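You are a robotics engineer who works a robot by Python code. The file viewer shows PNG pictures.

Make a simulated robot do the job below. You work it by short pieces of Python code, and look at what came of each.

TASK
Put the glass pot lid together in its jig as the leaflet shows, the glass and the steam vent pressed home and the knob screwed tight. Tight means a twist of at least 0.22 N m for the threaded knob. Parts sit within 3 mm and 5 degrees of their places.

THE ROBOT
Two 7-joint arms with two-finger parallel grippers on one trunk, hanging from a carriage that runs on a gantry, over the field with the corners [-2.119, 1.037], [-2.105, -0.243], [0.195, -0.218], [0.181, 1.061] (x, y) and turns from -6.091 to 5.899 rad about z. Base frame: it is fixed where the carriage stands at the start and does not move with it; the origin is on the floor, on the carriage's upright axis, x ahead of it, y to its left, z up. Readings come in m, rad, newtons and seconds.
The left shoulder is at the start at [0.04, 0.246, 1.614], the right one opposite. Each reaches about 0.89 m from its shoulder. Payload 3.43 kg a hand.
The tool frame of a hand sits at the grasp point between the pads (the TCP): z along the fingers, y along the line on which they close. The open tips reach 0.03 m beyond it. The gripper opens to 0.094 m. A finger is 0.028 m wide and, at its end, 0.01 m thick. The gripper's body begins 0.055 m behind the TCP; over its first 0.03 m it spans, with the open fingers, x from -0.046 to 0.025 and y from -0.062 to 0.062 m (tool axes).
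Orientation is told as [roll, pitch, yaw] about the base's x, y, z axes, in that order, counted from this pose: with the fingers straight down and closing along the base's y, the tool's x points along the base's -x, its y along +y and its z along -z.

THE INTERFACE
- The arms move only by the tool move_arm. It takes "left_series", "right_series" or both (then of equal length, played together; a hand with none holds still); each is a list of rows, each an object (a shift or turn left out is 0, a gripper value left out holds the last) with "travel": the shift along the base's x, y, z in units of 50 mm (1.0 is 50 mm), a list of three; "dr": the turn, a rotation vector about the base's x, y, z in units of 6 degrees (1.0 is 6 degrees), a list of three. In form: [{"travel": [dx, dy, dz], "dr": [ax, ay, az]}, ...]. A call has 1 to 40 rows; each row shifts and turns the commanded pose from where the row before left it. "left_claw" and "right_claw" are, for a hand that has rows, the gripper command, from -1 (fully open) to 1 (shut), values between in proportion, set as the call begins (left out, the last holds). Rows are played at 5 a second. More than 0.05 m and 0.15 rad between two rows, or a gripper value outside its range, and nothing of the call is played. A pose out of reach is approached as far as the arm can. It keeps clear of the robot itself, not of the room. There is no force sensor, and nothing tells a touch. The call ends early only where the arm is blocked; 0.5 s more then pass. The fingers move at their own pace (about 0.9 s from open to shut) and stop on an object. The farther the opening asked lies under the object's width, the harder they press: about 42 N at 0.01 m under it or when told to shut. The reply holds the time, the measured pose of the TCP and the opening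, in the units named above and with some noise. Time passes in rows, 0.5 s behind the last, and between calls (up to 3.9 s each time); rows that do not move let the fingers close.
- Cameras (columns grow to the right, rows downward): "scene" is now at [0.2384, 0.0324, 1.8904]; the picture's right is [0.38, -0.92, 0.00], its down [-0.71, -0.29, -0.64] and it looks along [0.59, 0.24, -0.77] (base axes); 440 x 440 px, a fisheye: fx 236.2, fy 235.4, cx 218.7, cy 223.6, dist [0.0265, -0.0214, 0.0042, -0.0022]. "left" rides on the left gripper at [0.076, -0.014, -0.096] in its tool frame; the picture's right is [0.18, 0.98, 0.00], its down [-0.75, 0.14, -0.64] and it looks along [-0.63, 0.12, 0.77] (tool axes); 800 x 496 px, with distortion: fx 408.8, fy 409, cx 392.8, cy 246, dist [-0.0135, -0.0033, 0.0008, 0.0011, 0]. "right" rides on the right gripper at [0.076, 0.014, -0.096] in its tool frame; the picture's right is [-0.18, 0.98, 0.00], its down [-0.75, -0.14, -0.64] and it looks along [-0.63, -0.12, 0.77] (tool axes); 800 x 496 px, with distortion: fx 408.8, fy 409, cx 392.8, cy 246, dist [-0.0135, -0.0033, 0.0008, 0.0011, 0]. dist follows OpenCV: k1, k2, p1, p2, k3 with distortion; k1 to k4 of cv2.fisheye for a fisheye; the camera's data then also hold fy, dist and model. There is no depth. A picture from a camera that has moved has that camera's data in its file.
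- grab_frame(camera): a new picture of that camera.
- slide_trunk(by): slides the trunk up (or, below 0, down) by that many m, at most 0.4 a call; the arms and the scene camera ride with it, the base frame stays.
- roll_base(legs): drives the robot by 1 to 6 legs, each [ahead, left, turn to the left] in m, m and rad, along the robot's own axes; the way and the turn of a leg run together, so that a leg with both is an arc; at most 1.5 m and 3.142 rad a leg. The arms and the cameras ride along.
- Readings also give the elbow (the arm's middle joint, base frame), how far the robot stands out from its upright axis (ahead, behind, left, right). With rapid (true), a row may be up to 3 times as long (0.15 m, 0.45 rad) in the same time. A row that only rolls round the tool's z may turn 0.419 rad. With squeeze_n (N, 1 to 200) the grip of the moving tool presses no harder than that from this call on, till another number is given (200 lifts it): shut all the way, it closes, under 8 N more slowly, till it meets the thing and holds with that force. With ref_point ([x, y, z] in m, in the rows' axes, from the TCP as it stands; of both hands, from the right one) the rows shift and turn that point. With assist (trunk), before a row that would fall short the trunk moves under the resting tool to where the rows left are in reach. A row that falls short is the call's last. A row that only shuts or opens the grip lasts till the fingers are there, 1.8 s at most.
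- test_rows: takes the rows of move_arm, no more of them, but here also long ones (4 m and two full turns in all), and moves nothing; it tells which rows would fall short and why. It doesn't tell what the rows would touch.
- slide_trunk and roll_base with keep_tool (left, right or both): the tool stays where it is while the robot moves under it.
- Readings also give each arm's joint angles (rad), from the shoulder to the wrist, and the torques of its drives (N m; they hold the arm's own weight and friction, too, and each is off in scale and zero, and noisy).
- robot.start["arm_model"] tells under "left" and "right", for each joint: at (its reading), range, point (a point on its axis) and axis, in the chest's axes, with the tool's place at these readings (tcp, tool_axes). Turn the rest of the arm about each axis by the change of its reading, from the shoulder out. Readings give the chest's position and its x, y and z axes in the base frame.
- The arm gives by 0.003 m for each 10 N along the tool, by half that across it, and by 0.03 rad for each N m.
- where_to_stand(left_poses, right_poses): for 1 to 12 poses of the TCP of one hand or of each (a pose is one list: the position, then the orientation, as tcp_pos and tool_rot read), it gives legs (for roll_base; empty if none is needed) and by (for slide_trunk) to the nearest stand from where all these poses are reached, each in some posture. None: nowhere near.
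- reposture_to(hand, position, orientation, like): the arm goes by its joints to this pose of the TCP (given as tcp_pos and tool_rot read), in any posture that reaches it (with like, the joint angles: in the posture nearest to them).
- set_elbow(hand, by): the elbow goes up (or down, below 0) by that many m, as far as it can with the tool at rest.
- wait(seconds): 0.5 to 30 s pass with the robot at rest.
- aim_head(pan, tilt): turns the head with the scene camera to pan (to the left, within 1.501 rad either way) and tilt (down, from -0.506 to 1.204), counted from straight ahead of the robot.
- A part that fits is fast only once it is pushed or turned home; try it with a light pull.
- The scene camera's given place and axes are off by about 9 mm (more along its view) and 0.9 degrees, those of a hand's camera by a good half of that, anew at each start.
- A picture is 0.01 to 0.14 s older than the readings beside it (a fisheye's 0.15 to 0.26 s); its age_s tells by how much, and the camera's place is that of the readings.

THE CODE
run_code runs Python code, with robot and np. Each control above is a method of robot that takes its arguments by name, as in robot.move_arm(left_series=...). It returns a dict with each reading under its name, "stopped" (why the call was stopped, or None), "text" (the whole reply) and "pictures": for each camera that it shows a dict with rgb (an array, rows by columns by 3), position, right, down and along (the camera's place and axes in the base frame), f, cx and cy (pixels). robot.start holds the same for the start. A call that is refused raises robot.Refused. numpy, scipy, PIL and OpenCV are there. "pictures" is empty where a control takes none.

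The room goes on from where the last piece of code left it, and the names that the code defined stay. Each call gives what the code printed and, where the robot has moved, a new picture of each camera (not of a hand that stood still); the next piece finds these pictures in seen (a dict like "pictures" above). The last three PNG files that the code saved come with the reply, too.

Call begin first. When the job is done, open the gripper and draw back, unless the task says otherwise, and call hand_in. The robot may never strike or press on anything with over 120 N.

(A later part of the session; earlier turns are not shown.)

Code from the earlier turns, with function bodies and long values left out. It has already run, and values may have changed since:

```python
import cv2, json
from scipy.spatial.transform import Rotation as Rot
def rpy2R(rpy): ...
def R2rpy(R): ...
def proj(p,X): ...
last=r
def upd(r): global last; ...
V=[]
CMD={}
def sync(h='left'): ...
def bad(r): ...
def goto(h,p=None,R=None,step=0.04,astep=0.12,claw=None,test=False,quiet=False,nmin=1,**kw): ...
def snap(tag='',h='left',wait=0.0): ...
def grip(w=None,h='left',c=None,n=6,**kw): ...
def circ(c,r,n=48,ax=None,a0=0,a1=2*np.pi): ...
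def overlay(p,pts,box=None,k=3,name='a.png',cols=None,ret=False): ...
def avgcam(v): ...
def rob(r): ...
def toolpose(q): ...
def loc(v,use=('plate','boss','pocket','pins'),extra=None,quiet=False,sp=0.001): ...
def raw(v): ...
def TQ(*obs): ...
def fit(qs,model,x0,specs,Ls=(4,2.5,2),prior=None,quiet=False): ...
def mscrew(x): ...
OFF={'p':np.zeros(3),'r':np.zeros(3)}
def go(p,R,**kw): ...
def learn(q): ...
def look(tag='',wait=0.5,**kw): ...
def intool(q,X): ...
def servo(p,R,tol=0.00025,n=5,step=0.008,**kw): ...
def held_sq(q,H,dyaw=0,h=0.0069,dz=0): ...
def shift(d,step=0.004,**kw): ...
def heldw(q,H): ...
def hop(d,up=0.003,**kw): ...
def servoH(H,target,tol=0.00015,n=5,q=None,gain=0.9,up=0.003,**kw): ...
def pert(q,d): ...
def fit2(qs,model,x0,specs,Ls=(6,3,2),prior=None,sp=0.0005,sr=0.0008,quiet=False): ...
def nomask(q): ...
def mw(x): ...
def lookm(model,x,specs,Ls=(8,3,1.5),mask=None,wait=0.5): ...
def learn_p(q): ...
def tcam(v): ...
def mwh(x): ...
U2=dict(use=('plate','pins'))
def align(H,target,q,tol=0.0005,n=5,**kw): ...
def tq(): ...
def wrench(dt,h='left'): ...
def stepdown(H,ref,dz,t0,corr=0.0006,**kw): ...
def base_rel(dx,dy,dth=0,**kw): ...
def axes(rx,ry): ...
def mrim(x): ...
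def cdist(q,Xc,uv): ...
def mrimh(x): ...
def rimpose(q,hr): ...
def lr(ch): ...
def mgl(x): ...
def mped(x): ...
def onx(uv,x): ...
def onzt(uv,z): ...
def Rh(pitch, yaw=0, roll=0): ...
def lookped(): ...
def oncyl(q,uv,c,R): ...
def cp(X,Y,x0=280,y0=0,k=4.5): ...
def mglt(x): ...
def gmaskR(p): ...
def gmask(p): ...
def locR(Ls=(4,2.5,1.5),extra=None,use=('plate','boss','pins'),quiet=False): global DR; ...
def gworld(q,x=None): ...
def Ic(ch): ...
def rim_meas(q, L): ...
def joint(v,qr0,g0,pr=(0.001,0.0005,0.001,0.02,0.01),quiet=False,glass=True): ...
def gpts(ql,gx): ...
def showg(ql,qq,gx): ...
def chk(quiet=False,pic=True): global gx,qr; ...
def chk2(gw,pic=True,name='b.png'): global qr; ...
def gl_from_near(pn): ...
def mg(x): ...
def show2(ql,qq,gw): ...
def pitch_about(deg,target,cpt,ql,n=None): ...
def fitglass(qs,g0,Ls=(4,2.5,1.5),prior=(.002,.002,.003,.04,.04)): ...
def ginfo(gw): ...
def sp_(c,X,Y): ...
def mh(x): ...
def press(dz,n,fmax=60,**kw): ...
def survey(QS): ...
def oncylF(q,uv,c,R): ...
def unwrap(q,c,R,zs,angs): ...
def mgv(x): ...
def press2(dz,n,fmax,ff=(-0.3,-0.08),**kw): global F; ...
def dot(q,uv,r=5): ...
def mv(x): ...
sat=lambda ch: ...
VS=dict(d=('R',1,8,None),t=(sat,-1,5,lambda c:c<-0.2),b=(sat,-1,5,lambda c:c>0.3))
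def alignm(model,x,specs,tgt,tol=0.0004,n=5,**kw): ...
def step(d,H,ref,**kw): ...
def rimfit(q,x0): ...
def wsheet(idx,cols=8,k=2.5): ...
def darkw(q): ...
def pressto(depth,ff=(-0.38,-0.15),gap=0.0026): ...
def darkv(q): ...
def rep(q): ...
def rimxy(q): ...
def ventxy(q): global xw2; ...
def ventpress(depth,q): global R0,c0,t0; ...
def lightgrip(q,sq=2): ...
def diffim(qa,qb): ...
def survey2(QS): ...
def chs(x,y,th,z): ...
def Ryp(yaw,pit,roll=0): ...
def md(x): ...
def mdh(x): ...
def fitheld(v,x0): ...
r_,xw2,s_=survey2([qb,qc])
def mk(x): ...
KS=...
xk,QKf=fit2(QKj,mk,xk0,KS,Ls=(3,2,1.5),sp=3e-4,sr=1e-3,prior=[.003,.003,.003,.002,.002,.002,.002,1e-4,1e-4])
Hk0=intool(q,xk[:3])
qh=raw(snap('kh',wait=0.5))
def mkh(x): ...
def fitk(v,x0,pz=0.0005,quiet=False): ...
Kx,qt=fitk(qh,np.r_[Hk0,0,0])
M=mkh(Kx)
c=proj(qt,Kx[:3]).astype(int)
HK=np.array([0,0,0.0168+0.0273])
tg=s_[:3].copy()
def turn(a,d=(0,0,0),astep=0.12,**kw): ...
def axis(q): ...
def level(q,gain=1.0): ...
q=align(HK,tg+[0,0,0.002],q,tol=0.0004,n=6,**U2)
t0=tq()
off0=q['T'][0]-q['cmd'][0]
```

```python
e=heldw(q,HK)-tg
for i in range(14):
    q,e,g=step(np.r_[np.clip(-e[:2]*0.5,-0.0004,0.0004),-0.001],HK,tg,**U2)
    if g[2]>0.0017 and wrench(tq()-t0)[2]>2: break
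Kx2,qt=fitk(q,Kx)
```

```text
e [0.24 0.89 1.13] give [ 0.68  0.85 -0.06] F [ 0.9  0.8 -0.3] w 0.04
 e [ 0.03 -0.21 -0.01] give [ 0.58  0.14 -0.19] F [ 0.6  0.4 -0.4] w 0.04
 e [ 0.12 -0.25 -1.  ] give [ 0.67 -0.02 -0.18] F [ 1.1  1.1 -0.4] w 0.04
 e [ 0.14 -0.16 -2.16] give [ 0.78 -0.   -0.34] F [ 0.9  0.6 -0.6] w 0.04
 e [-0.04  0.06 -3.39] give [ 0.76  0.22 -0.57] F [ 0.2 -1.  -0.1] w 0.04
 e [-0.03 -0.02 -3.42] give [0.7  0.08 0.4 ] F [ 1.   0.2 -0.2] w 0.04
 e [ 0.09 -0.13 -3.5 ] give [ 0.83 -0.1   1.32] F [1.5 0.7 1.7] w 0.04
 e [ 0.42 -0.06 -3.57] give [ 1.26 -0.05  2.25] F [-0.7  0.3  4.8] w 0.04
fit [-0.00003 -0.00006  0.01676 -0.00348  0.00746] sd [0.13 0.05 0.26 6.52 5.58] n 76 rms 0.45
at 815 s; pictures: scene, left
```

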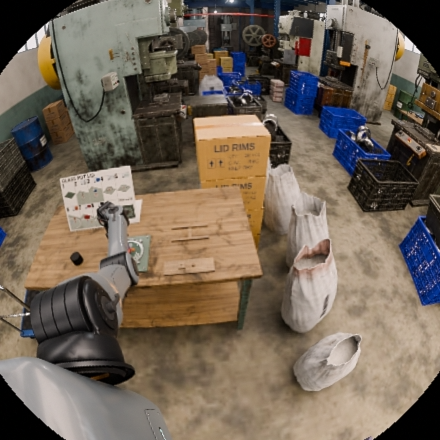

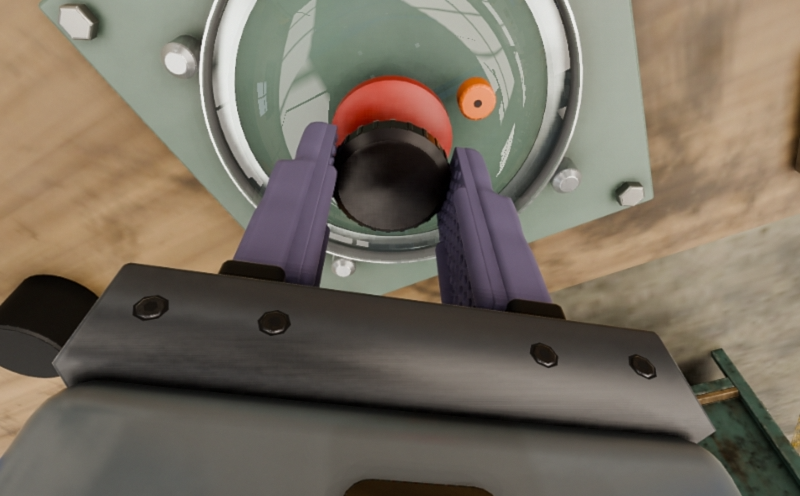

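```python
grip(c=1,n=3,squeeze_n=12)
TOT=[0.0]; LOG=[]
def screw(q,n,a=0.25,gz=0.0014,tmax=0.15,ff=np.array([0.0012,-0.0004,0])):
    for i in range(n):
        e=heldw(q,HK)-tg; g=q['T'][0]-q['cmd'][0]-off0
        Rn,df=level(q,0.5 if np.abs(axis(q)).max()>0.3 else 0.0)
        d=np.r_[np.clip(-(e[:2]+df[:2])*0.7,-0.001,0.001),np.clip((g[2]-gz)*0.7,-0.001,0.001)]+ff*a
        goto('left',CMD['left'][0]+d,Rn@Rot.from_euler('z',a).as_matrix(),astep=0.09,step=0.004,quiet=True); ta=tq()[6]
        q=loc(snap('s',wait=0),quiet=True,**U2); TOT[0]+=a
        e=heldw(q,HK)-tg; g=q['T'][0]-q['cmd'][0]-off0
        print('%4.0f deg e'%np.degrees(TOT[0]),(e*1000).round(2),'give',(g*1000).round(1),'ax',axis(q).round(1),'yaw %.2f'%R2rpy(q['T'][1])[2],'q5,7',np.round(last['left_joint angles'],2)[[4,6]],'t7',ta,tq()[6],'w',last['left_grip_width'])
        LOG.append((TOT[0],e,ta,len(V)-1))
        if abs(ta+0.07)>tmax or np.abs(e[:2]).max()>0.002: break
    return q
q=screw(q,8)
```

```text
width 0.0405
  14 deg e [ 0.15 -0.46 -3.58] give [ 0.9 -0.5  1.6] ax [0.1 0.2] yaw 2.25 q5,7 [0.48 1.48] t7 -0.18 -0.18 w 0.0405
  29 deg e [ 0.19 -0.03 -3.52] give [ 0.9 -0.2  1.5] ax [0.3 0.2] yaw 2.00 q5,7 [0.37 1.33] t7 -0.15 -0.15 w 0.0405
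  43 deg e [ 0.41  0.3  -3.56] give [1.1 0.2 1.4] ax [0.4 0.2] yaw 1.74 q5,7 [0.25 1.19] t7 -0.1 -0.1 w 0.0405
  57 deg e [ 0.11  0.4  -3.56] give [0.6 0.7 1.4] ax [-0.   0.2] yaw 1.50 q5,7 [0.14 1.04] t7 -0.12 -0.12 w 0.0405
  72 deg e [ 0.47 -0.04 -3.67] give [0.9 0.4 1.3] ax [ 0.2 -0.1] yaw 1.25 q5,7 [0.03 0.9 ] t7 -0.14 -0.14 w 0.0405
  86 deg e [ 0.49  0.1  -3.7 ] give [0.8 0.7 1.3] ax [-0.  -0.1] yaw 1.00 q5,7 [-0.09  0.75] t7 -0.14 -0.14 w 0.0405
 100 deg e [ 0.67 -0.34 -3.71] give [1.2 0.4 1.4] ax [ 0.3 -0.1] yaw 0.75 q5,7 [-0.3   0.69] t7 -0.15 -0.15 w 0.0405
 115 deg e [ 0.38 -0.66 -3.76] give [ 1.1 -0.4  1.3] ax [ 0.3 -0.4] yaw 0.50 q5,7 [-0.4   0.54] t7 -0.13 -0.13 w 0.0405
at 823 s; pictures: scene, left
```

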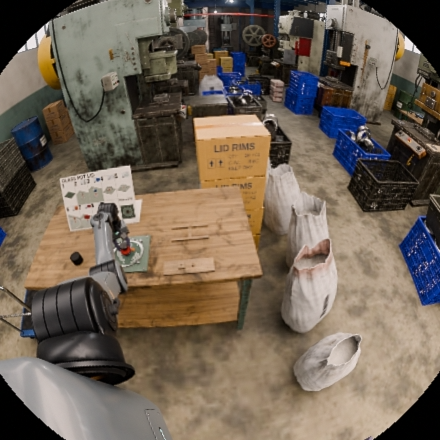

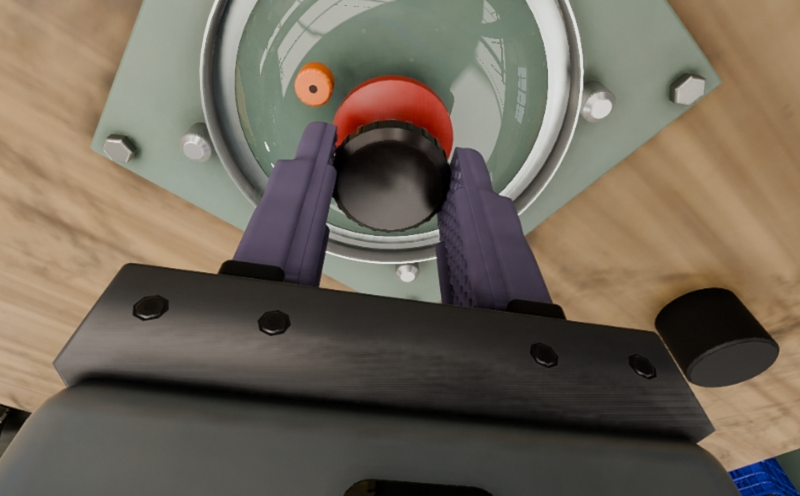

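```python
q=screw(q,12,tmax=0.18)
Kx2,qt=fitk(q,Kx)
```

```text
129 deg e [ 0.37 -0.6  -3.84] give [ 1.  -0.5  1.3] ax [ 0.1 -0.1] yaw 0.25 q5,7 [-0.52  0.39] t7 -0.11 -0.11 w 0.0405
 143 deg e [ 0.49 -0.35 -3.91] give [ 1.2 -0.4  1.3] ax [0.3 0.1] yaw 0.00 q5,7 [-0.62  0.25] t7 -0.16 -0.16 w 0.0405
 158 deg e [-0.01 -0.01 -4.03] give [ 0.8 -0.2  1.2] ax [0.3 0.1] yaw -0.25 q5,7 [-0.72  0.1 ] t7 -0.11 -0.11 w 0.0405
 172 deg e [-0.23  0.43 -4.1 ] give [0.3 0.4 1.3] ax [0.2 0.2] yaw -0.50 q5,7 [-0.84 -0.03] t7 -0.16 -0.16 w 0.0405
 186 deg e [-0.19  0.58 -4.12] give [-0.3  0.8  1.3] ax [-0. -0.] yaw -0.75 q5,7 [-0.92 -0.18] t7 -0.12 -0.12 w 0.0405
 201 deg e [ 0.18  0.5  -4.26] give [-0.4  1.   1.2] ax [-0.  -0.3] yaw -1.00 q5,7 [-0.98 -0.34] t7 -0.09 -0.09 w 0.0405
 215 deg e [ 0.51  0.34 -4.28] give [-0.3  1.1  1.3] ax [-0.1 -0.5] yaw -1.25 q5,7 [-1.03 -0.52] t7 -0.17 -0.17 w 0.0405
 229 deg e [ 0.83  0.35 -4.26] give [0.1 1.6 1.4] ax [-0.  -0.1] yaw -1.50 q5,7 [-1.07 -0.71] t7 -0.12 -0.12 w 0.0405
 244 deg e [ 0.85  0.64 -4.24] give [0.2 2.1 1.4] ax [-0.2 -0.2] yaw -1.75 q5,7 [-1.1 -0.9] t7 -0.13 -0.13 w 0.0405
 258 deg e [ 1.09  0.09 -4.29] give [0.8 2.2 1.4] ax [-0.3 -0.1] yaw -2.00 q5,7 [-1.13 -1.1 ] t7 -0.12 -0.12 w 0.0405
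 272 deg e [ 1.27 -0.25 -4.34] give [1.3 1.9 1.3] ax [-0.3 -0.3] yaw -2.25 q5,7 [-1.14 -1.32] t7 -0.15 -0.15 w 0.0405
 286 deg e [ 1.4  -0.25 -4.38] give [2.1 2.1 1.3] ax [-0.1  0.1] yaw -2.50 q5,7 [-1.16 -1.55] t7 -0.12 -0.12 w 0.0405
fit [ 0.00009  0.00002  0.01659  0.01177 -0.015  ] sd [0.13 0.05 0.25 6.58 6.18] n 80 rms 0.45
at 835 s; pictures: scene, left
```

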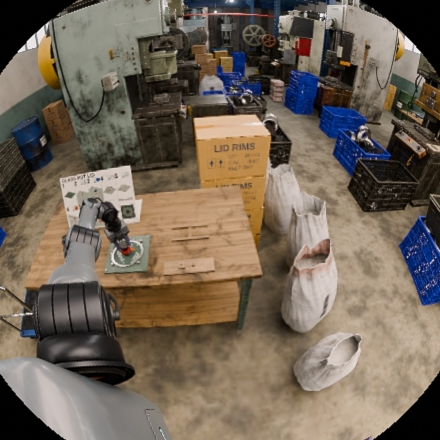

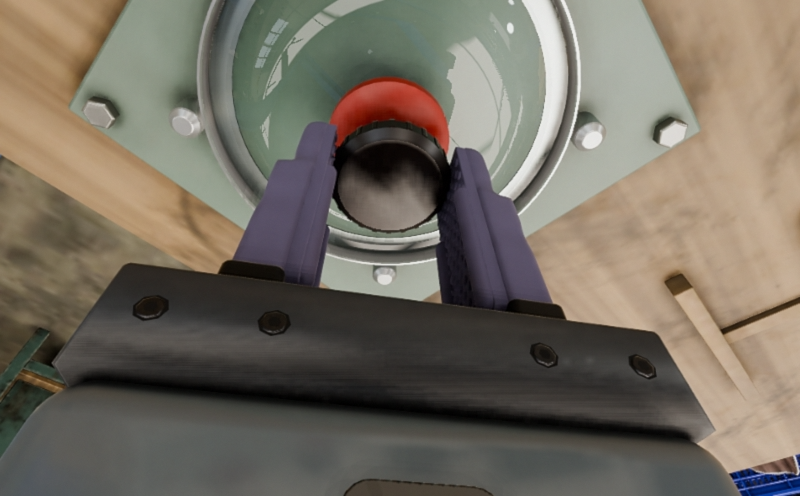

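```python
for i in range(5):
    e=heldw(q,HK)-tg
    if np.abs(e[:2]).max()<0.0004: break
    q,e,g=step(np.r_[np.clip(-e[:2]*0.9,-0.001,0.001),0.0002],HK,tg,**U2)
grip(w=0.056,n=6,squeeze_n=200); q=loc(snap('s',wait=0.5),**U2); print('free give',(q['T'][0]-q['cmd'][0]-off0)*1000,'e',(heldw(q,HK)-tg)*1000,axis(q))
def knobw(q,x0=None,pz=0.003):
    x0=np.r_[tg[:2],0.9222,xk[3:]] if x0 is None else x0
    nomask(q); x,_=fit2([q],mk,x0,KS,Ls=(5,3,1.5),sp=1e-5,sr=1e-5,prior=[.003,.003,pz]+[1e-5]*6,quiet=True); return x
kw_=knobw(q); print('knob',kw_[:3],'rim',rimxy(q))
M=mk(kw_); c=proj(q,kw_[:3]).astype(int); overlay(q,[M['top'][0],M['bt'][0],M['bb'][0]],(c[0]-130,c[1]-115,c[0]+130,c[1]+75),k=5)
```

```text
e [ 0.67 -0.34 -4.21] give [2.05 1.85 1.31] F [  6.4 -14.1  -5.5] w 0.0405
 e [ 0.54 -0.45 -4.34] give [2.48 1.41 0.98] F [  6.7 -13.9  -3.9] w 0.0405
 e [-0.29 -0.65 -4.2 ] give [2.05 0.99 0.92] F [  7.3 -15.5  -5.1] w 0.0405
 e [-0.32 -0.42 -4.19] give [1.8  0.76 0.73] F [  7.  -16.4  -5.7] w 0.0405
 e [-0.19 -0.26 -4.2 ] give [1.75 0.54 0.52] F [  5.3 -16.2  -5. ] w 0.0405
width 0.0563
loc d [ 1.1  0.1 -0.2  0.8 -1.9  0.2] n [55, 0, 23] rms 0.29 TCP [0.9879 0.2626 0.9392] [ 0.0088  0.0166 -2.4971]
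free give [1.1464 2.4016 0.5823] e [-0.8034  1.9465 -4.1392] [-0.5319  0.2   ]
knob [0.9896 0.2603 0.9223] rim [0.989  0.2602]
at 843 s; pictures: scene, left, a.png
```

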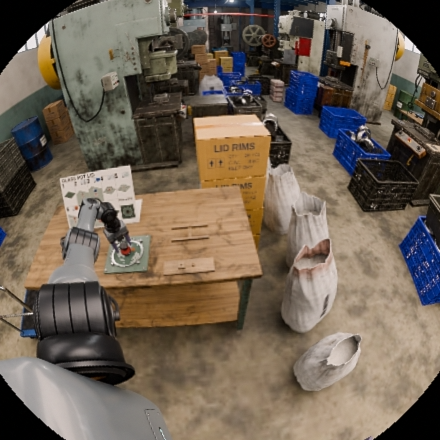

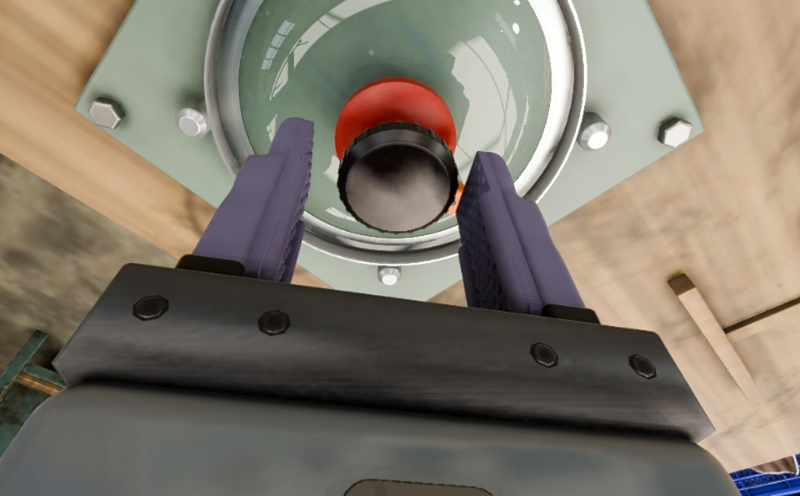

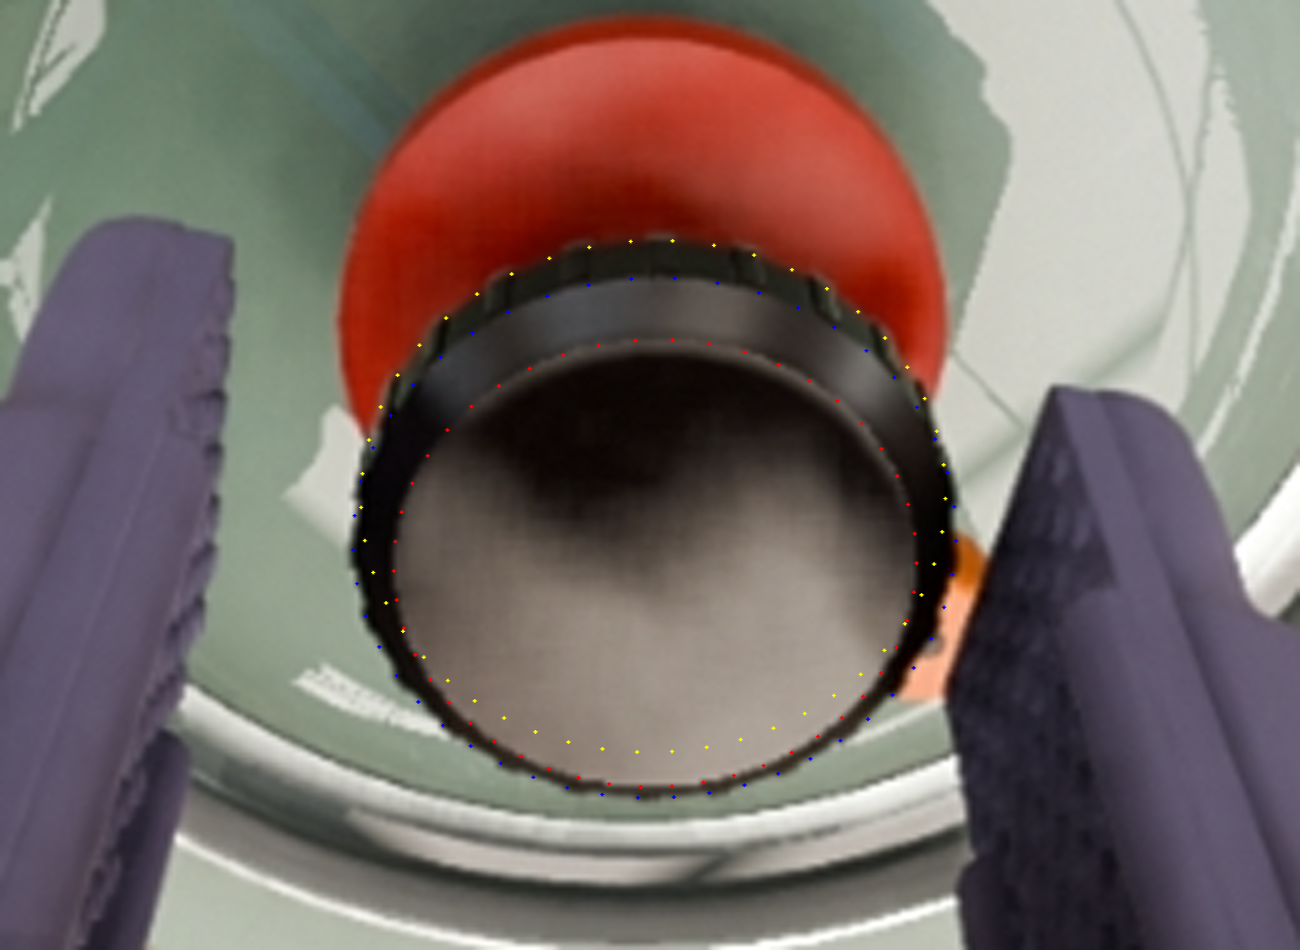

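```python
grip(w=0.062,n=3)
YAW=[-2.497]; MAP=[]
def offs(q):
    dp=q['T'][0]-q['cmd'][0]; dn=(-q['T'][1][:2,2])-(-q['cmd'][1][:2,2]); return np.r_[dp,dn]
def Rcmd(yaw,n2):
    n=np.r_[n2,1.]; n/=np.linalg.norm(n); return Rot.from_rotvec(np.cross([0,0,1.],n)).as_matrix()@rpy2R([0,0,yaw])
def freeturn(q,yaws,P):
    o=offs(q)
    for y in yaws:
        goto('left',np.array(P)-o[:3],Rcmd(y,-o[3:]),astep=0.13,step=0.004,quiet=True); YAW[0]=y
        q=loc(snap('f',wait=0),quiet=True,**U2); o1=offs(q); MAP.append(np.r_[y,o1]); o=0.3*o+0.7*o1
        print('yaw %.2f'%y,'err',((q['T'][0]-P)*1000).round(1),'ax',axis(q).round(1),'off',(o1*1000).round(1),np.round(last['left_joint angles'],2),tq()[6])
    return q
P=np.array([0.9893,0.2603,kw_[2]+0.0168])
q=freeturn(q,[-2.8,-3.1]+list(np.arange(-2.7,3.11,0.385)),P)
```

```text
width 0.0624
yaw -2.80 err [ 0.9 -0.7  0.3] ax [0.8 0.5] off [ 0.1  0.4  2.8 -6.2  3.2] [-0.35  1.04  1.19  0.27 -1.15 -0.83 -1.87] -0.06
yaw -3.10 err [-1.  -0.2  0.7] ax [0.9 0. ] off [-1.2  0.4  3.5 -3.3  2.1] [-0.36  1.03  1.19  0.3  -1.16 -0.83 -2.14] -0.17
yaw -2.70 err [ 0.5  0.5 -0.6] ax [0.6 0.4] off [-0.3  1.   2.6 -4.5  4.6] [-0.35  1.02  1.24  0.31 -1.14 -0.86 -1.78] -0.13
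yaw -2.32 err [-0.1 -0.2 -1.1] ax [0.5 0.1] off [-0.6  0.7  1.7 -2.9 -2.3] [-0.35  0.99  1.28  0.35 -1.14 -0.92 -1.4 ] -0.12
yaw -1.93 err [-0.5 -0.2  1.1] ax [0.4 0.3] off [-1.   0.6  3.2 -0.4 -5.9] [-0.34  0.95  1.37  0.41 -1.13 -1.01 -1.06] -0.13
yaw -1.55 err [-0.3 -0.7  0.3] ax [-0.2  0.4] off [-1.2 -0.1  3.2 -4.6 -9. ] [-0.32  0.91  1.43  0.47 -1.1  -1.08 -0.72] -0.1
yaw -1.16 err [-0.8 -0.1  0.2] ax [-0.1  0.7] off [-1.9  0.   3.2 -0.6 -5.5] [-0.29  0.88  1.5   0.5  -1.06 -1.17 -0.42] -0.15
yaw -0.78 err [ 0.1  0.6 -0.3] ax [-0.3  0.2] off [ -1.5   0.7   2.9   0.8 -10.1] [-0.23  0.82  1.57  0.58 -0.97 -1.28 -0.14] -0.13
yaw -0.39 err [-0.   0.1 -1.1] ax [-0.4  0.7] off [-1.5  0.5  1.9  3.6 -0.5] [-0.18  0.77  1.62  0.66 -0.87 -1.36  0.11] -0.03
yaw -0.01 err [-0.1 -0.2  1. ] ax [-0.5  0.2] off [-1.6  0.3  3.2  4.4 -0.6] [-0.13  0.72  1.64  0.75 -0.73 -1.44  0.35] -0.05
yaw 0.38 err [-1.  -1.2 -0.4] ax [-0.5  0. ] off [-2.6 -0.8  2.5  5.2  3.2] [-0.09  0.68  1.65  0.82 -0.56 -1.48  0.56] -0.09
yaw 0.76 err [-0.7 -0.7 -0.1] ax [-0.4 -0.4] off [-3.  -1.1  2.5  6.5  2. ] [-0.06  0.65  1.62  0.87 -0.37 -1.51  0.77] -0.08
yaw 1.15 err [ 0.5  0.5 -0.1] ax [-0.3 -0.4] off [-2.3 -0.4  2.5  5.7  5.5] [-0.03  0.65  1.6   0.88 -0.17 -1.52  0.98] -0.14
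yaw 1.53 err [ 0.9 -0.1 -0. ] ax [-0.1 -0.3] off [-1.5 -0.7  2.4  4.3  9.7] [-0.    0.64  1.58  0.88  0.03 -1.52  1.18] -0.09
yaw 1.92 err [1.5 0.2 0.3] ax [ 0.  -0.6] off [-0.3 -0.5  2.8  2.   7.8] [ 0.02  0.65  1.54  0.87  0.23 -1.52  1.4 ] -0.13
yaw 2.30 err [ 0.1  0.5 -0.1] ax [ 0.3 -0.5] off [-0.6 -0.   2.6  0.9  7.7] [ 0.05  0.67  1.52  0.84  0.43 -1.5   1.6 ] -0.1
yaw 2.69 err [0.9 0.  0.1] ax [ 0.4 -0.3] off [ 0.3 -0.2  2.7 -2.3  7.7] [ 0.07  0.69  1.52  0.81  0.54 -1.49  1.87] -0.15
yaw 3.07 err [0.8 0.9 0. ] ax [ 0.3 -0.3] off [ 0.8  0.8  2.7 -6.9  2.9] [ 0.12  0.73  1.52  0.74  0.72 -1.44  2.08] -0.09
at 863 s; pictures: scene, left
```

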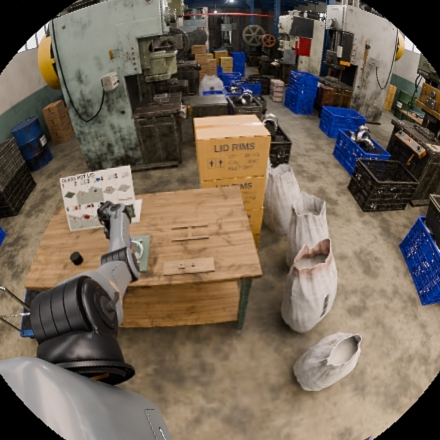

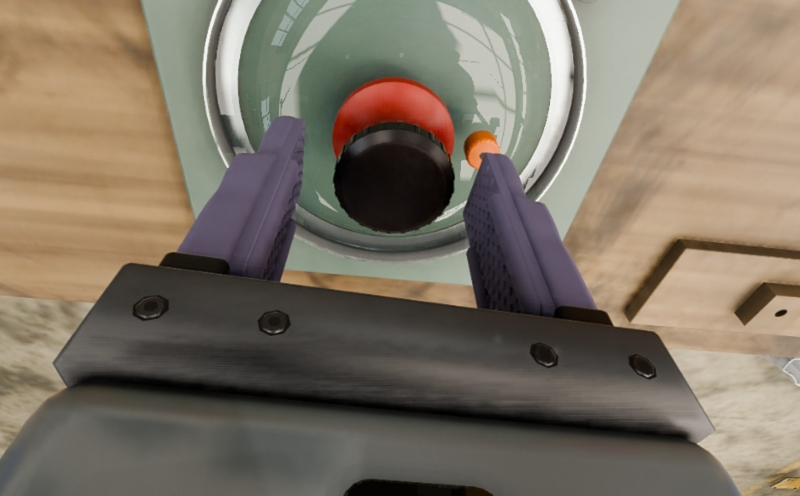

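```python
r=upd(robot.slide_trunk(by=-0.04,keep_tool='left')); sync()
Mp=np.array(MAP); Bf=lambda y:np.array([1+0*y,np.cos(y),np.sin(y),0.3*y]).T
CF=np.linalg.lstsq(Bf(Mp[:,0]),Mp[:,1:],rcond=None)[0]; print((CF*1000).round(1),((Mp[:,1:]-Bf(Mp[:,0])@CF).std(0)*1000).round(2))
BI=np.zeros(5)
def moveto(P,y,astep=0.12):
    o=Bf(y)@CF+BI
    goto('left',np.array(P)-o[:3],Rcmd(y,-o[3:]),astep=astep,step=0.004,quiet=True); YAW[0]=y
    ta=tq()[6]; q=loc(snap('s',wait=0),quiet=True,**U2); q['t7']=ta; return q
def centre(P,y,n=4):
    for i in range(n):
        q=moveto(P,y); e=q['T'][0]-P; print('  centre err',(e*1000).round(2),axis(q).round(2))
        BI[:3]+=e*(0.8 if i<2 else 0.5); BI[3:]+=np.radians(axis(q))*0.5
        if np.abs(e).max()<0.0006 and np.abs(axis(q)).max()<0.4: break
    return q
q=centre(P,3.075); kw_=knobw(q,kw_); print('knob',kw_[:3],'BI',BI*1000)
```

```text
[[-1.2  0.1  2.7  0.5  1.1]
 [-1.2 -0.3 -0.1  4.5 -2.7]
 [-0.7 -0.6 -0.1  3.9  8. ]
 [ 0.8  0.1 -0.1 -1.3 -1.2]] [0.43 0.37 0.42 1.34 2.08]
  centre err [-0.62 -1.5  -2.44] [ 0.36 -0.4 ]
  centre err [ 0.48  0.64 -0.78] [0.37 0.15]
  centre err [1.43 0.58 0.3 ] [0.41 0.2 ]
  centre err [-1.   -0.52 -0.57] [-0.12 -0.34]
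knob [0.9894 0.26   0.9223] BI [ 0.0976 -0.663  -2.7128  8.9073 -3.3916]
at 866 s; pictures: scene, right
```

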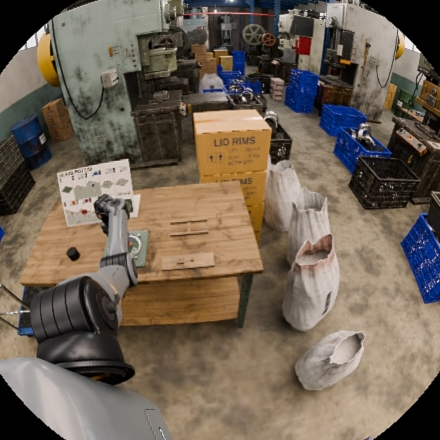

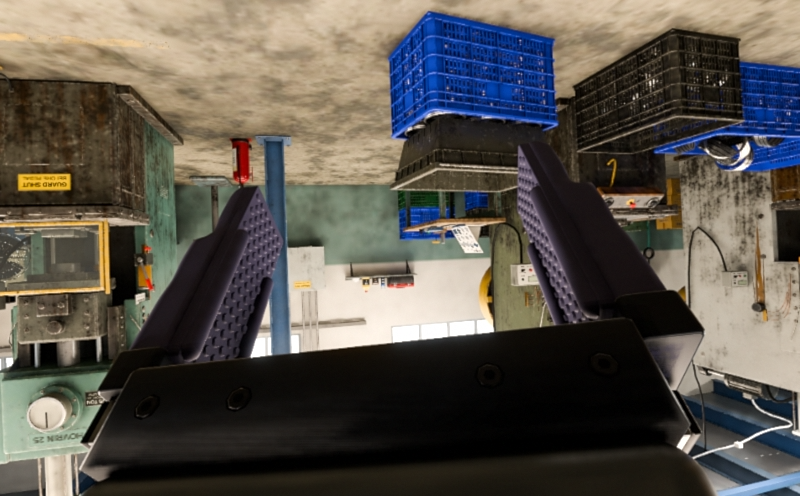

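```python
AX=np.array([0.9893,0.2602])
def regrip(q,sq=12,y=3.075):
    global kw_,HT
    kw_=knobw(q,kw_); P=np.r_[kw_[:2],kw_[2]+0.0168]
    for i in range(7):
        h=intool(q,kw_[:3]); print('  knob in tool',(h*1000).round(2))
        if abs(h[0])<0.00045 and abs(h[1])<0.0008 and abs(h[2]-0.0168)<0.0012: break
        if i: BI[:3]+=(q['T'][0]-P)*0.35
        q=moveto(P,y)
    grip(w=0.046,n=4,squeeze_n=200); grip(c=1,n=8,squeeze_n=sq)
    q=loc(snap('s',wait=0.5),quiet=True,**U2); x,_=fitk(q,np.r_[intool(q,kw_[:3]),0,0],pz=0.0003); HT=x[:3].copy(); return q
def screw2(q,yend,a=0.3,pre=0.0012,tmax=0.16,tb=-0.11):
    while YAW[0]>yend+1e-6:
        y=max(YAW[0]-a,yend); TOT[0]+=YAW[0]-y
        P=np.r_[AX-(rpy2R([0,0,y])@HT)[:2],q['T'][0][2]-pre]
        q=moveto(P,y,astep=0.1); k=heldw(q,HT); e=k[:2]-AX
        BI[:2]+=np.clip(e*0.35,-0.0005,0.0005); BI[3:]+=np.radians(axis(q))*0.25
        print('%4.0f deg yaw %.2f e'%(np.degrees(TOT[0]),y),(e*1000).round(2),'top %.5f'%k[2],'ax',axis(q).round(1),'t7',q['t7'],'w',last['left_grip_width'],'BI',(BI[:2]*1000).round(1))
        LOG.append((TOT[0],k,q['t7'],len(V)-1))
        if abs(q['t7']-tb)>tmax or np.abs(e).max()>0.002: break
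    return q
q=regrip(q); q=screw2(q,-2.6)
```

```text
knob in tool [ 1.1  -0.23 16.24]
  knob in tool [ 0.05 -1.15 16.84]
  knob in tool [ 0.46 -1.22 16.74]
  knob in tool [-0.02 -0.18 16.65]
width 0.0459
width 0.0408
fit [ 0.00015 -0.00006  0.01665 -0.00236 -0.00261] sd [0.12 0.07 0.24 7.27 5.56] n 67 rms 0.55
 304 deg yaw 2.78 e [ 0.57 -0.42] top 0.92214 ax [-0.  -0.1] t7 -0.15 w 0.0408 BI [ 0.  -1.6]
 321 deg yaw 2.48 e [ 0.65 -0.34] top 0.92208 ax [-0.   0.2] t7 -0.18 w 0.0408 BI [ 0.3 -1.7]
 338 deg yaw 2.18 e [ 0.56 -0.57] top 0.92205 ax [-0.  -0.1] t7 -0.12 w 0.0408 BI [ 0.5 -1.9]
 355 deg yaw 1.88 e [ 0.68 -0.14] top 0.92183 ax [ 0.  -0.2] t7 -0.16 w 0.0408 BI [ 0.7 -2. ]
 372 deg yaw 1.58 e [0.87 1.45] top 0.92196 ax [ 0. -0.] t7 -0.13 w 0.0408 BI [ 1.  -1.5]
 390 deg yaw 1.28 e [0.77 1.33] top 0.92183 ax [-0.5 -0.4] t7 -0.16 w 0.0408 BI [ 1.3 -1. ]
 407 deg yaw 0.98 e [0.75 1.05] top 0.92176 ax [-1.  -0.2] t7 -0.1 w 0.0408 BI [ 1.5 -0.7]
 424 deg yaw 0.68 e [0.67 0.3 ] top 0.92171 ax [-0.9  0.2] t7 -0.18 w 0.0408 BI [ 1.8 -0.6]
 441 deg yaw 0.38 e [1.18 0.54] top 0.92154 ax [-0.6  0.6] t7 -0.14 w 0.0408 BI [ 2.2 -0.4]
 458 deg yaw 0.08 e [0.51 0.24] top 0.92140 ax [-0.5  0.6] t7 -0.19 w 0.0407 BI [ 2.4 -0.3]
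 476 deg yaw -0.22 e [-0.62  0.39] top 0.92137 ax [-0.2  0.7] t7 -0.16 w 0.0407 BI [ 2.1 -0.1]
 493 deg yaw -0.52 e [0.18 0.17] top 0.92116 ax [0.1 0.4] t7 -0.15 w 0.0407 BI [ 2.2 -0.1]
 510 deg yaw -0.82 e [-0.02  0.22] top 0.92114 ax [0.1 0.2] t7 -0.16 w 0.0407 BI [ 2.2 -0. ]
 527 deg yaw -1.12 e [-0.27  0.26] top 0.92109 ax [-0.1  0.3] t7 -0.16 w 0.0407 BI [2.1 0.1]
 544 deg yaw -1.42 e [-0.16  0.2 ] top 0.92116 ax [0.  0.1] t7 -0.18 w 0.0407 BI [2.  0.2]
 561 deg yaw -1.72 e [0.3 0.8] top 0.92110 ax [0.4 0.2] t7 -0.15 w 0.0407 BI [2.2 0.4]
 579 deg yaw -2.02 e [ 0.11 -0.45] top 0.92112 ax [ 0.4 -0.1] t7 -0.14 w 0.0404 BI [2.2 0.3]
 596 deg yaw -2.32 e [-0.04 -0.34] top 0.92101 ax [ 0.2 -0.1] t7 -0.14 w 0.0404 BI [2.2 0.2]
 612 deg yaw -2.60 e [-0.13 -0.4 ] top 0.92100 ax [ 0.6 -0. ] t7 -0.17 w 0.0404 BI [2.1 0. ]
at 892 s; pictures: scene, left
```

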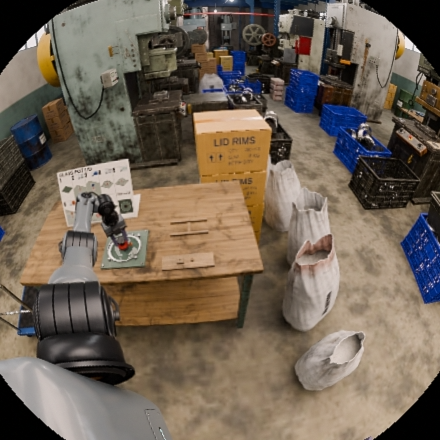

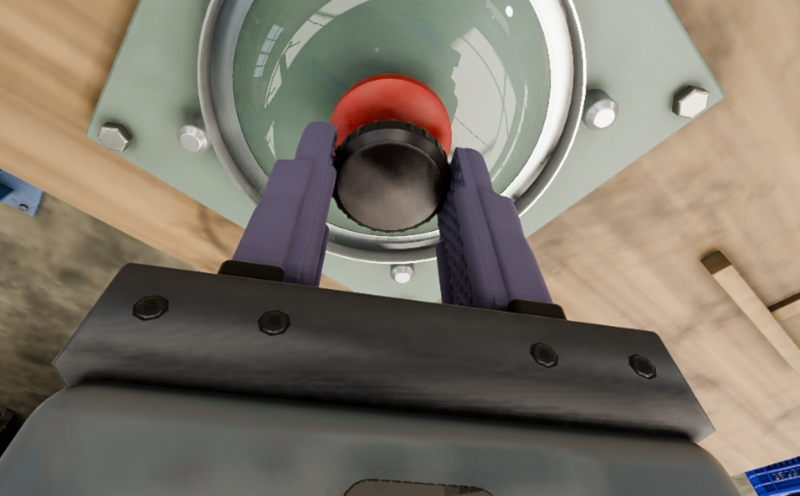

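```python
def rewind(q,yto=3.075):
    global MAP,CF,kw_
    P=np.r_[q['T'][0][:2],q['T'][0][2]]; q=moveto(P,YAW[0])
    grip(w=0.062,n=6,squeeze_n=200); q=loc(snap('s',wait=0.5),quiet=True,**U2)
    kw_[2]=heldw(q,HT)[2]; kw_=knobw(q,kw_); print('knob',(kw_[:3]*1000).round(2),'tool spring-back',((q['T'][0]-P)*1000).round(1))
    P=np.r_[AX,kw_[2]+0.0168]; M=[]; QQ=[]
    for y in np.linspace(YAW[0],yto,int(np.ceil((yto-YAW[0])/0.48))+1)[1:]:
        q=moveto(P,y,astep=0.14); M.append(np.r_[y,offs(q)]); BI[:3]+=(q['T'][0]-P)*0.6; BI[3:]+=np.radians(axis(q))*0.4; QQ.append((y,q))
    M=np.array(M); MAP=MAP+list(M); Mp=np.array(MAP)
    if len(Mp)>=8: CF=np.linalg.lstsq(Bf(Mp[:,0]),Mp[:,1:],rcond=None)[0]; BI[:]=0; print('map rms',((Mp[:,1:]-Bf(Mp[:,0])@CF).std(0)*1000).round(2))
    S=[qq for y,qq in QQ if 0.2<y<2.6]
    v,_=fit2(S,mv,xw2,VS,Ls=(5,2,1.5),sp=1e-4,sr=2e-4,prior=[.004,.004,.003,1e-5,1e-5,1e-5,1e-5],quiet=True); r=np.mean([rimxy(qq) for qq in S],0)
    print('vent',(v[:3]*1000).round(2),'rim',(r*1000).round(2),'azimuth %.1f dist %.2f'%(np.degrees(np.arctan2(v[1]-r[1],v[0]-r[0])),1000*np.linalg.norm(v[:2]-r)))
    return moveto(P,yto)
MAP=[]; q=rewind(q); q=regrip(q); q=screw2(q,-2.6)
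```

```text
width 0.0619
knob [989.22 259.94 922.27] tool spring-back [-0.8 -0.6  1.5]
map rms [0.37 0.17 0.16 1.75 1.97]
vent [990.35 223.21 890.41] rim [989.37 260.6 ] azimuth -88.5 dist 37.40
  knob in tool [ 1.31  0.32 17.35]
  knob in tool [ 0.59 -0.99 16.21]
  knob in tool [ 0.5  -0.82 16.44]
  knob in tool [ 1.03  0.21 17.41]
  knob in tool [ 1.1   0.29 17.13]
  knob in tool [ 1.09  0.21 17.06]
  knob in tool [-1.2   0.25 16.95]
width 0.0455
width 0.0411
fit [-0.00047 -0.00001  0.01673  0.00017  0.00674] sd [0.12 0.07 0.25 8.42 5.72] n 63 rms 0.57
 629 deg yaw 2.78 e [ 0.52 -0.73] top 0.92126 ax [ 0.5 -0.3] t7 -0.16 w 0.0411 BI [-0.5 -0.4]
 646 deg yaw 2.48 e [ 0.83 -0.48] top 0.92120 ax [ 0.5 -0.1] t7 -0.17 w 0.0411 BI [-0.2 -0.5]
 663 deg yaw 2.18 e [-0.06 -0.23] top 0.92116 ax [-0.  -0.3] t7 -0.05 w 0.0411 BI [-0.2 -0.6]
 680 deg yaw 1.88 e [-0.03 -0.11] top 0.92105 ax [ 0.  -0.5] t7 -0.12 w 0.0411 BI [-0.3 -0.7]
 698 deg yaw 1.58 e [0.08 0.21] top 0.92106 ax [-0.1 -0.3] t7 -0.15 w 0.0411 BI [-0.2 -0.6]
 715 deg yaw 1.28 e [-0.04  0.33] top 0.92098 ax [-0.4 -0.1] t7 -0.12 w 0.0411 BI [-0.2 -0.5]
 732 deg yaw 0.98 e [0.5  0.63] top 0.92096 ax [-0.4 -0.2] t7 -0.14 w 0.0411 BI [-0.1 -0.2]
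 749 deg yaw 0.68 e [0.17 0.37] top 0.92090 ax [-1.  -0.1] t7 -0.16 w 0.0411 BI [-0.  -0.1]
 766 deg yaw 0.38 e [0.82 0.17] top 0.92085 ax [-0.5 -0. ] t7 -0.13 w 0.0411 BI [ 0.3 -0.1]
 784 deg yaw 0.08 e [0.57 0.08] top 0.92081 ax [-0.7  0.3] t7 -0.15 w 0.0411 BI [ 0.5 -0. ]
 801 deg yaw -0.22 e [-0.22  0.12] top 0.92073 ax [-0.2  0.3] t7 -0.13 w 0.0411 BI [0.4 0. ]
 818 deg yaw -0.52 e [-0.48  0.54] top 0.92063 ax [-0.4  0.6] t7 -0.14 w 0.0411 BI [0.2 0.2]
 835 deg yaw -0.82 e [-0.31  0.6 ] top 0.92059 ax [-0.1  0.5] t7 -0.18 w 0.0411 BI [0.1 0.4]
 852 deg yaw -1.12 e [-0.16  0.01] top 0.92066 ax [-0.1  0.2] t7 -0.15 w 0.0411 BI [0.1 0.4]
 869 deg yaw -1.42 e [-0.06 -0.51] top 0.92058 ax [0.1 0.2] t7 -0.14 w 0.0411 BI [0.1 0.2]
 887 deg yaw -1.72 e [ 0.38 -0.14] top 0.92045 ax [0.5 0.5] t7 -0.11 w 0.0411 BI [0.2 0.2]
 904 deg yaw -2.02 e [ 0.28 -0.12] top 0.92046 ax [0.7 0.5] t7 -0.1 w 0.0411 BI [0.3 0.1]
 921 deg yaw -2.32 e [ 0.25 -0.22] top 0.92042 ax [0.7 0.1] t7 -0.11 w 0.0411 BI [0.4 0.1]
 937 deg yaw -2.60 e [ 0.42 -0.08] top 0.92029 ax [0.8 0.1] t7 -0.17 w 0.0411 BI [0.5 0. ]
at 939 s; pictures: scene
```

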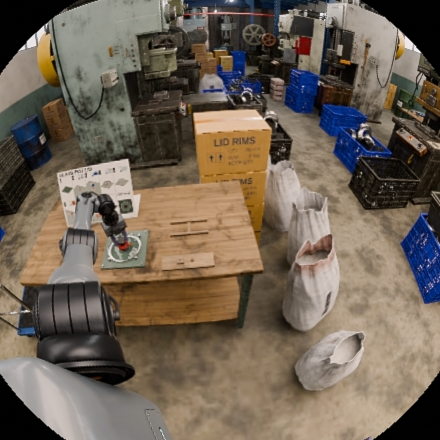

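```python
def knobmulti(idx):
    S=[nomask(loc(V[i],quiet=True,**U2)) for i in idx]
    x,_=fit2(S,mk,np.r_[AX,kw_[2],xk[3:]],KS,Ls=(5,2.5,1.5),sp=1e-4,sr=2e-4,prior=[.003,.003,.003,3e-4,3e-4,1e-5,1e-5,1e-5,1e-5]); return x
op=[i for i in range(len(V)-140,len(V)) if V[i]['w']>0.06 and abs(V[i]['tcp'][0][1]-0.26)<0.01 and V[i]['tag'] in('s','f')]
print(op)
grp=np.split(np.array(op),np.where(np.diff(op)>1)[0]+1)
for g_ in grp: knobmulti(list(g_[1:14:2]))
n0=len(V); q=rewind(q); kk=knobmulti(list(range(n0+2,n0+14,2)))
```

```text
[406, 407, 408, 409, 410, 411, 412, 413, 414, 415, 416, 417, 418, 419, 420, 421, 422, 423, 424, 425, 426, 427, 428, 429, 430, 452, 453, 454, 455, 456, 457, 458, 459, 460, 461, 462, 463, 464, 465, 466, 467, 468, 469, 470, 471, 472]
fit [0.9894  0.25996 0.92226 0.01803 0.02105 0.0025  0.0083  0.012   0.02724] sd [0.04 0.04 0.08 0.02 0.02 0.01 0.01 0.01 0.01] n 638 rms 0.53
fit [0.98948 0.25992 0.92111 0.01806 0.02106 0.0025  0.0083  0.012   0.02724] sd [0.04 0.04 0.08 0.02 0.02 0.01 0.01 0.01 0.01] n 610 rms 0.42
width 0.0621
knob [989.49 260.09 920.47] tool spring-back [-0.6  0.3 -0.3]
map rms [0.49 0.55 0.24 2.16 2.41]
vent [990.38 223.26 890.19] rim [989.38 260.66] azimuth -88.5 dist 37.41
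fit [0.98944 0.25996 0.92022 0.01807 0.02109 0.0025  0.0083  0.012   0.02724] sd [0.05 0.05 0.08 0.02 0.02 0.01 0.01 0.01 0.01] n 540 rms 0.54
at 956 s; pictures: scene, left
```

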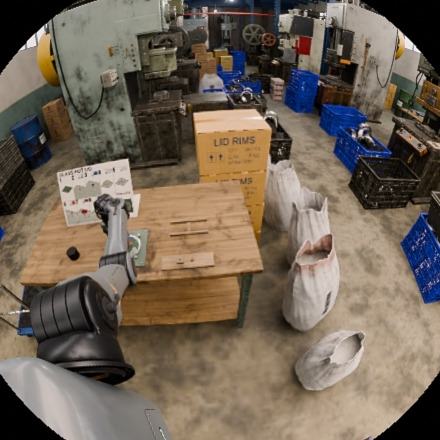

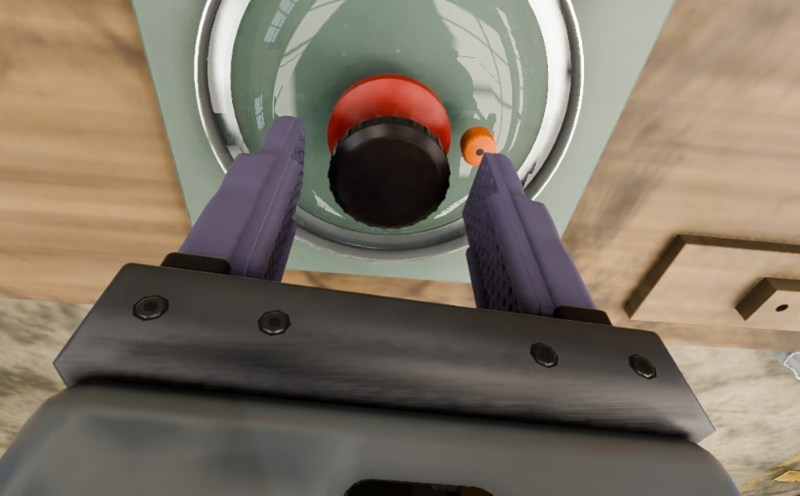

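```python
AX=np.array([0.98945,0.26])
def regrip(q,sq=12,y=3.075):
    global kw_,HT
    P=np.r_[kw_[:2],kw_[2]+0.0168]
    for i in range(9):
        h=intool(q,kw_[:3]); print('  knob in tool',(h*1000).round(2))
        if abs(h[0])<0.00055 and abs(h[1])<0.0009 and abs(h[2]-0.0168)<0.0012: break
        BI[:3]+=(q['T'][0]-P)*0.4
        q=moveto(P,y)
    grip(w=0.046,n=4,squeeze_n=200); grip(c=1,n=8,squeeze_n=sq)
    q=loc(snap('s',wait=0.5),quiet=True,**U2); x,_=fitk(q,np.r_[intool(q,kw_[:3]),0,0],pz=0.0001); HT=x[:3].copy(); return q
kw_=kk.copy(); kw_[3:]=xk[3:]
q=regrip(q); q=screw2(q,-2.6,tb=-0.12)
```

```text
knob in tool [ 0.94 -0.61 17.64]
  knob in tool [ 1.13 -0.56 16.39]
  knob in tool [ 0.84 -0.91 17.31]
  knob in tool [ 0.95 -0.75 17.35]
  knob in tool [ 0.96 -0.67 17.32]
  knob in tool [ 0.95 -0.67 17.33]
  knob in tool [-1.16  0.38 16.22]
  knob in tool [-0.98  0.2  16.34]
  knob in tool [-0.05  0.27 17.33]
width 0.046
width 0.0402
fit [ 0.00011 -0.00005  0.01648 -0.00704  0.00577] sd [0.06 0.06 0.1  6.42 4.23] n 67 rms 0.49
 954 deg yaw 2.78 e [0.21 0.09] top 0.92006 ax [ 0.7 -0.3] t7 -0.12 w 0.0402 BI [-0.8 -1.3]
 971 deg yaw 2.48 e [0.25 0.04] top 0.91991 ax [ 0.1 -0.2] t7 -0.11 w 0.0402 BI [-0.7 -1.3]
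 988 deg yaw 2.18 e [-0.06 -0.27] top 0.91993 ax [-0.2 -0.5] t7 -0.09 w 0.0402 BI [-0.7 -1.4]
1006 deg yaw 1.88 e [0.49 0.12] top 0.91984 ax [ 0.2 -0.3] t7 -0.14 w 0.0402 BI [-0.6 -1.3]
1023 deg yaw 1.58 e [0.31 0.3 ] top 0.91983 ax [-0.1 -0.1] t7 -0.14 w 0.0402 BI [-0.4 -1.2]
1040 deg yaw 1.28 e [ 0.05 -0.07] top 0.91979 ax [-0.5 -0.2] t7 -0.1 w 0.0402 BI [-0.4 -1.2]
1057 deg yaw 0.98 e [0.11 0.21] top 0.91971 ax [-0.4  0.1] t7 -0.13 w 0.0402 BI [-0.4 -1.2]
1074 deg yaw 0.68 e [0.74 0.06] top 0.91966 ax [-0.3 -0.1] t7 -0.12 w 0.0402 BI [-0.1 -1.1]
1091 deg yaw 0.38 e [0.66 0.48] top 0.91959 ax [-0.6  0.5] t7 -0.14 w 0.0402 BI [ 0.1 -1. ]
1109 deg yaw 0.08 e [0.76 0.06] top 0.91956 ax [-0.4  0.4] t7 -0.1 w 0.0402 BI [ 0.4 -1. ]
1126 deg yaw -0.22 e [-0.02  0.02] top 0.91946 ax [-0.4  0.5] t7 -0.13 w 0.0402 BI [ 0.4 -0.9]
1143 deg yaw -0.52 e [0.02 0.35] top 0.91946 ax [-0.2  0.8] t7 -0.14 w 0.0402 BI [ 0.4 -0.8]
1160 deg yaw -0.82 e [0.39 0.04] top 0.91935 ax [0.4 0.4] t7 -0.13 w 0.0402 BI [ 0.5 -0.8]
1177 deg yaw -1.12 e [-0.02  0.17] top 0.91929 ax [0.1 0.6] t7 -0.12 w 0.0402 BI [ 0.5 -0.8]
1195 deg yaw -1.42 e [-0.27 -0.28] top 0.91927 ax [0.1 0.2] t7 -0.13 w 0.0402 BI [ 0.4 -0.8]
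1212 deg yaw -1.72 e [-0.12  0.08] top 0.91924 ax [0.3 0.2] t7 -0.1 w 0.0402 BI [ 0.4 -0.8]
1229 deg yaw -2.02 e [ 0.21 -0.4 ] top 0.91913 ax [0.7 0.1] t7 -0.12 w 0.0402 BI [ 0.4 -1. ]
1246 deg yaw -2.32 e [-0.03 -0.3 ] top 0.91914 ax [ 0.8 -0.1] t7 -0.14 w 0.0402 BI [ 0.4 -1.1]
1262 deg yaw -2.60 e [-0.53 -0.31] top 0.91906 ax [ 0.6 -0.2] t7 -0.13 w 0.0402 BI [ 0.2 -1.2]
at 984 s; pictures: scene, left
```

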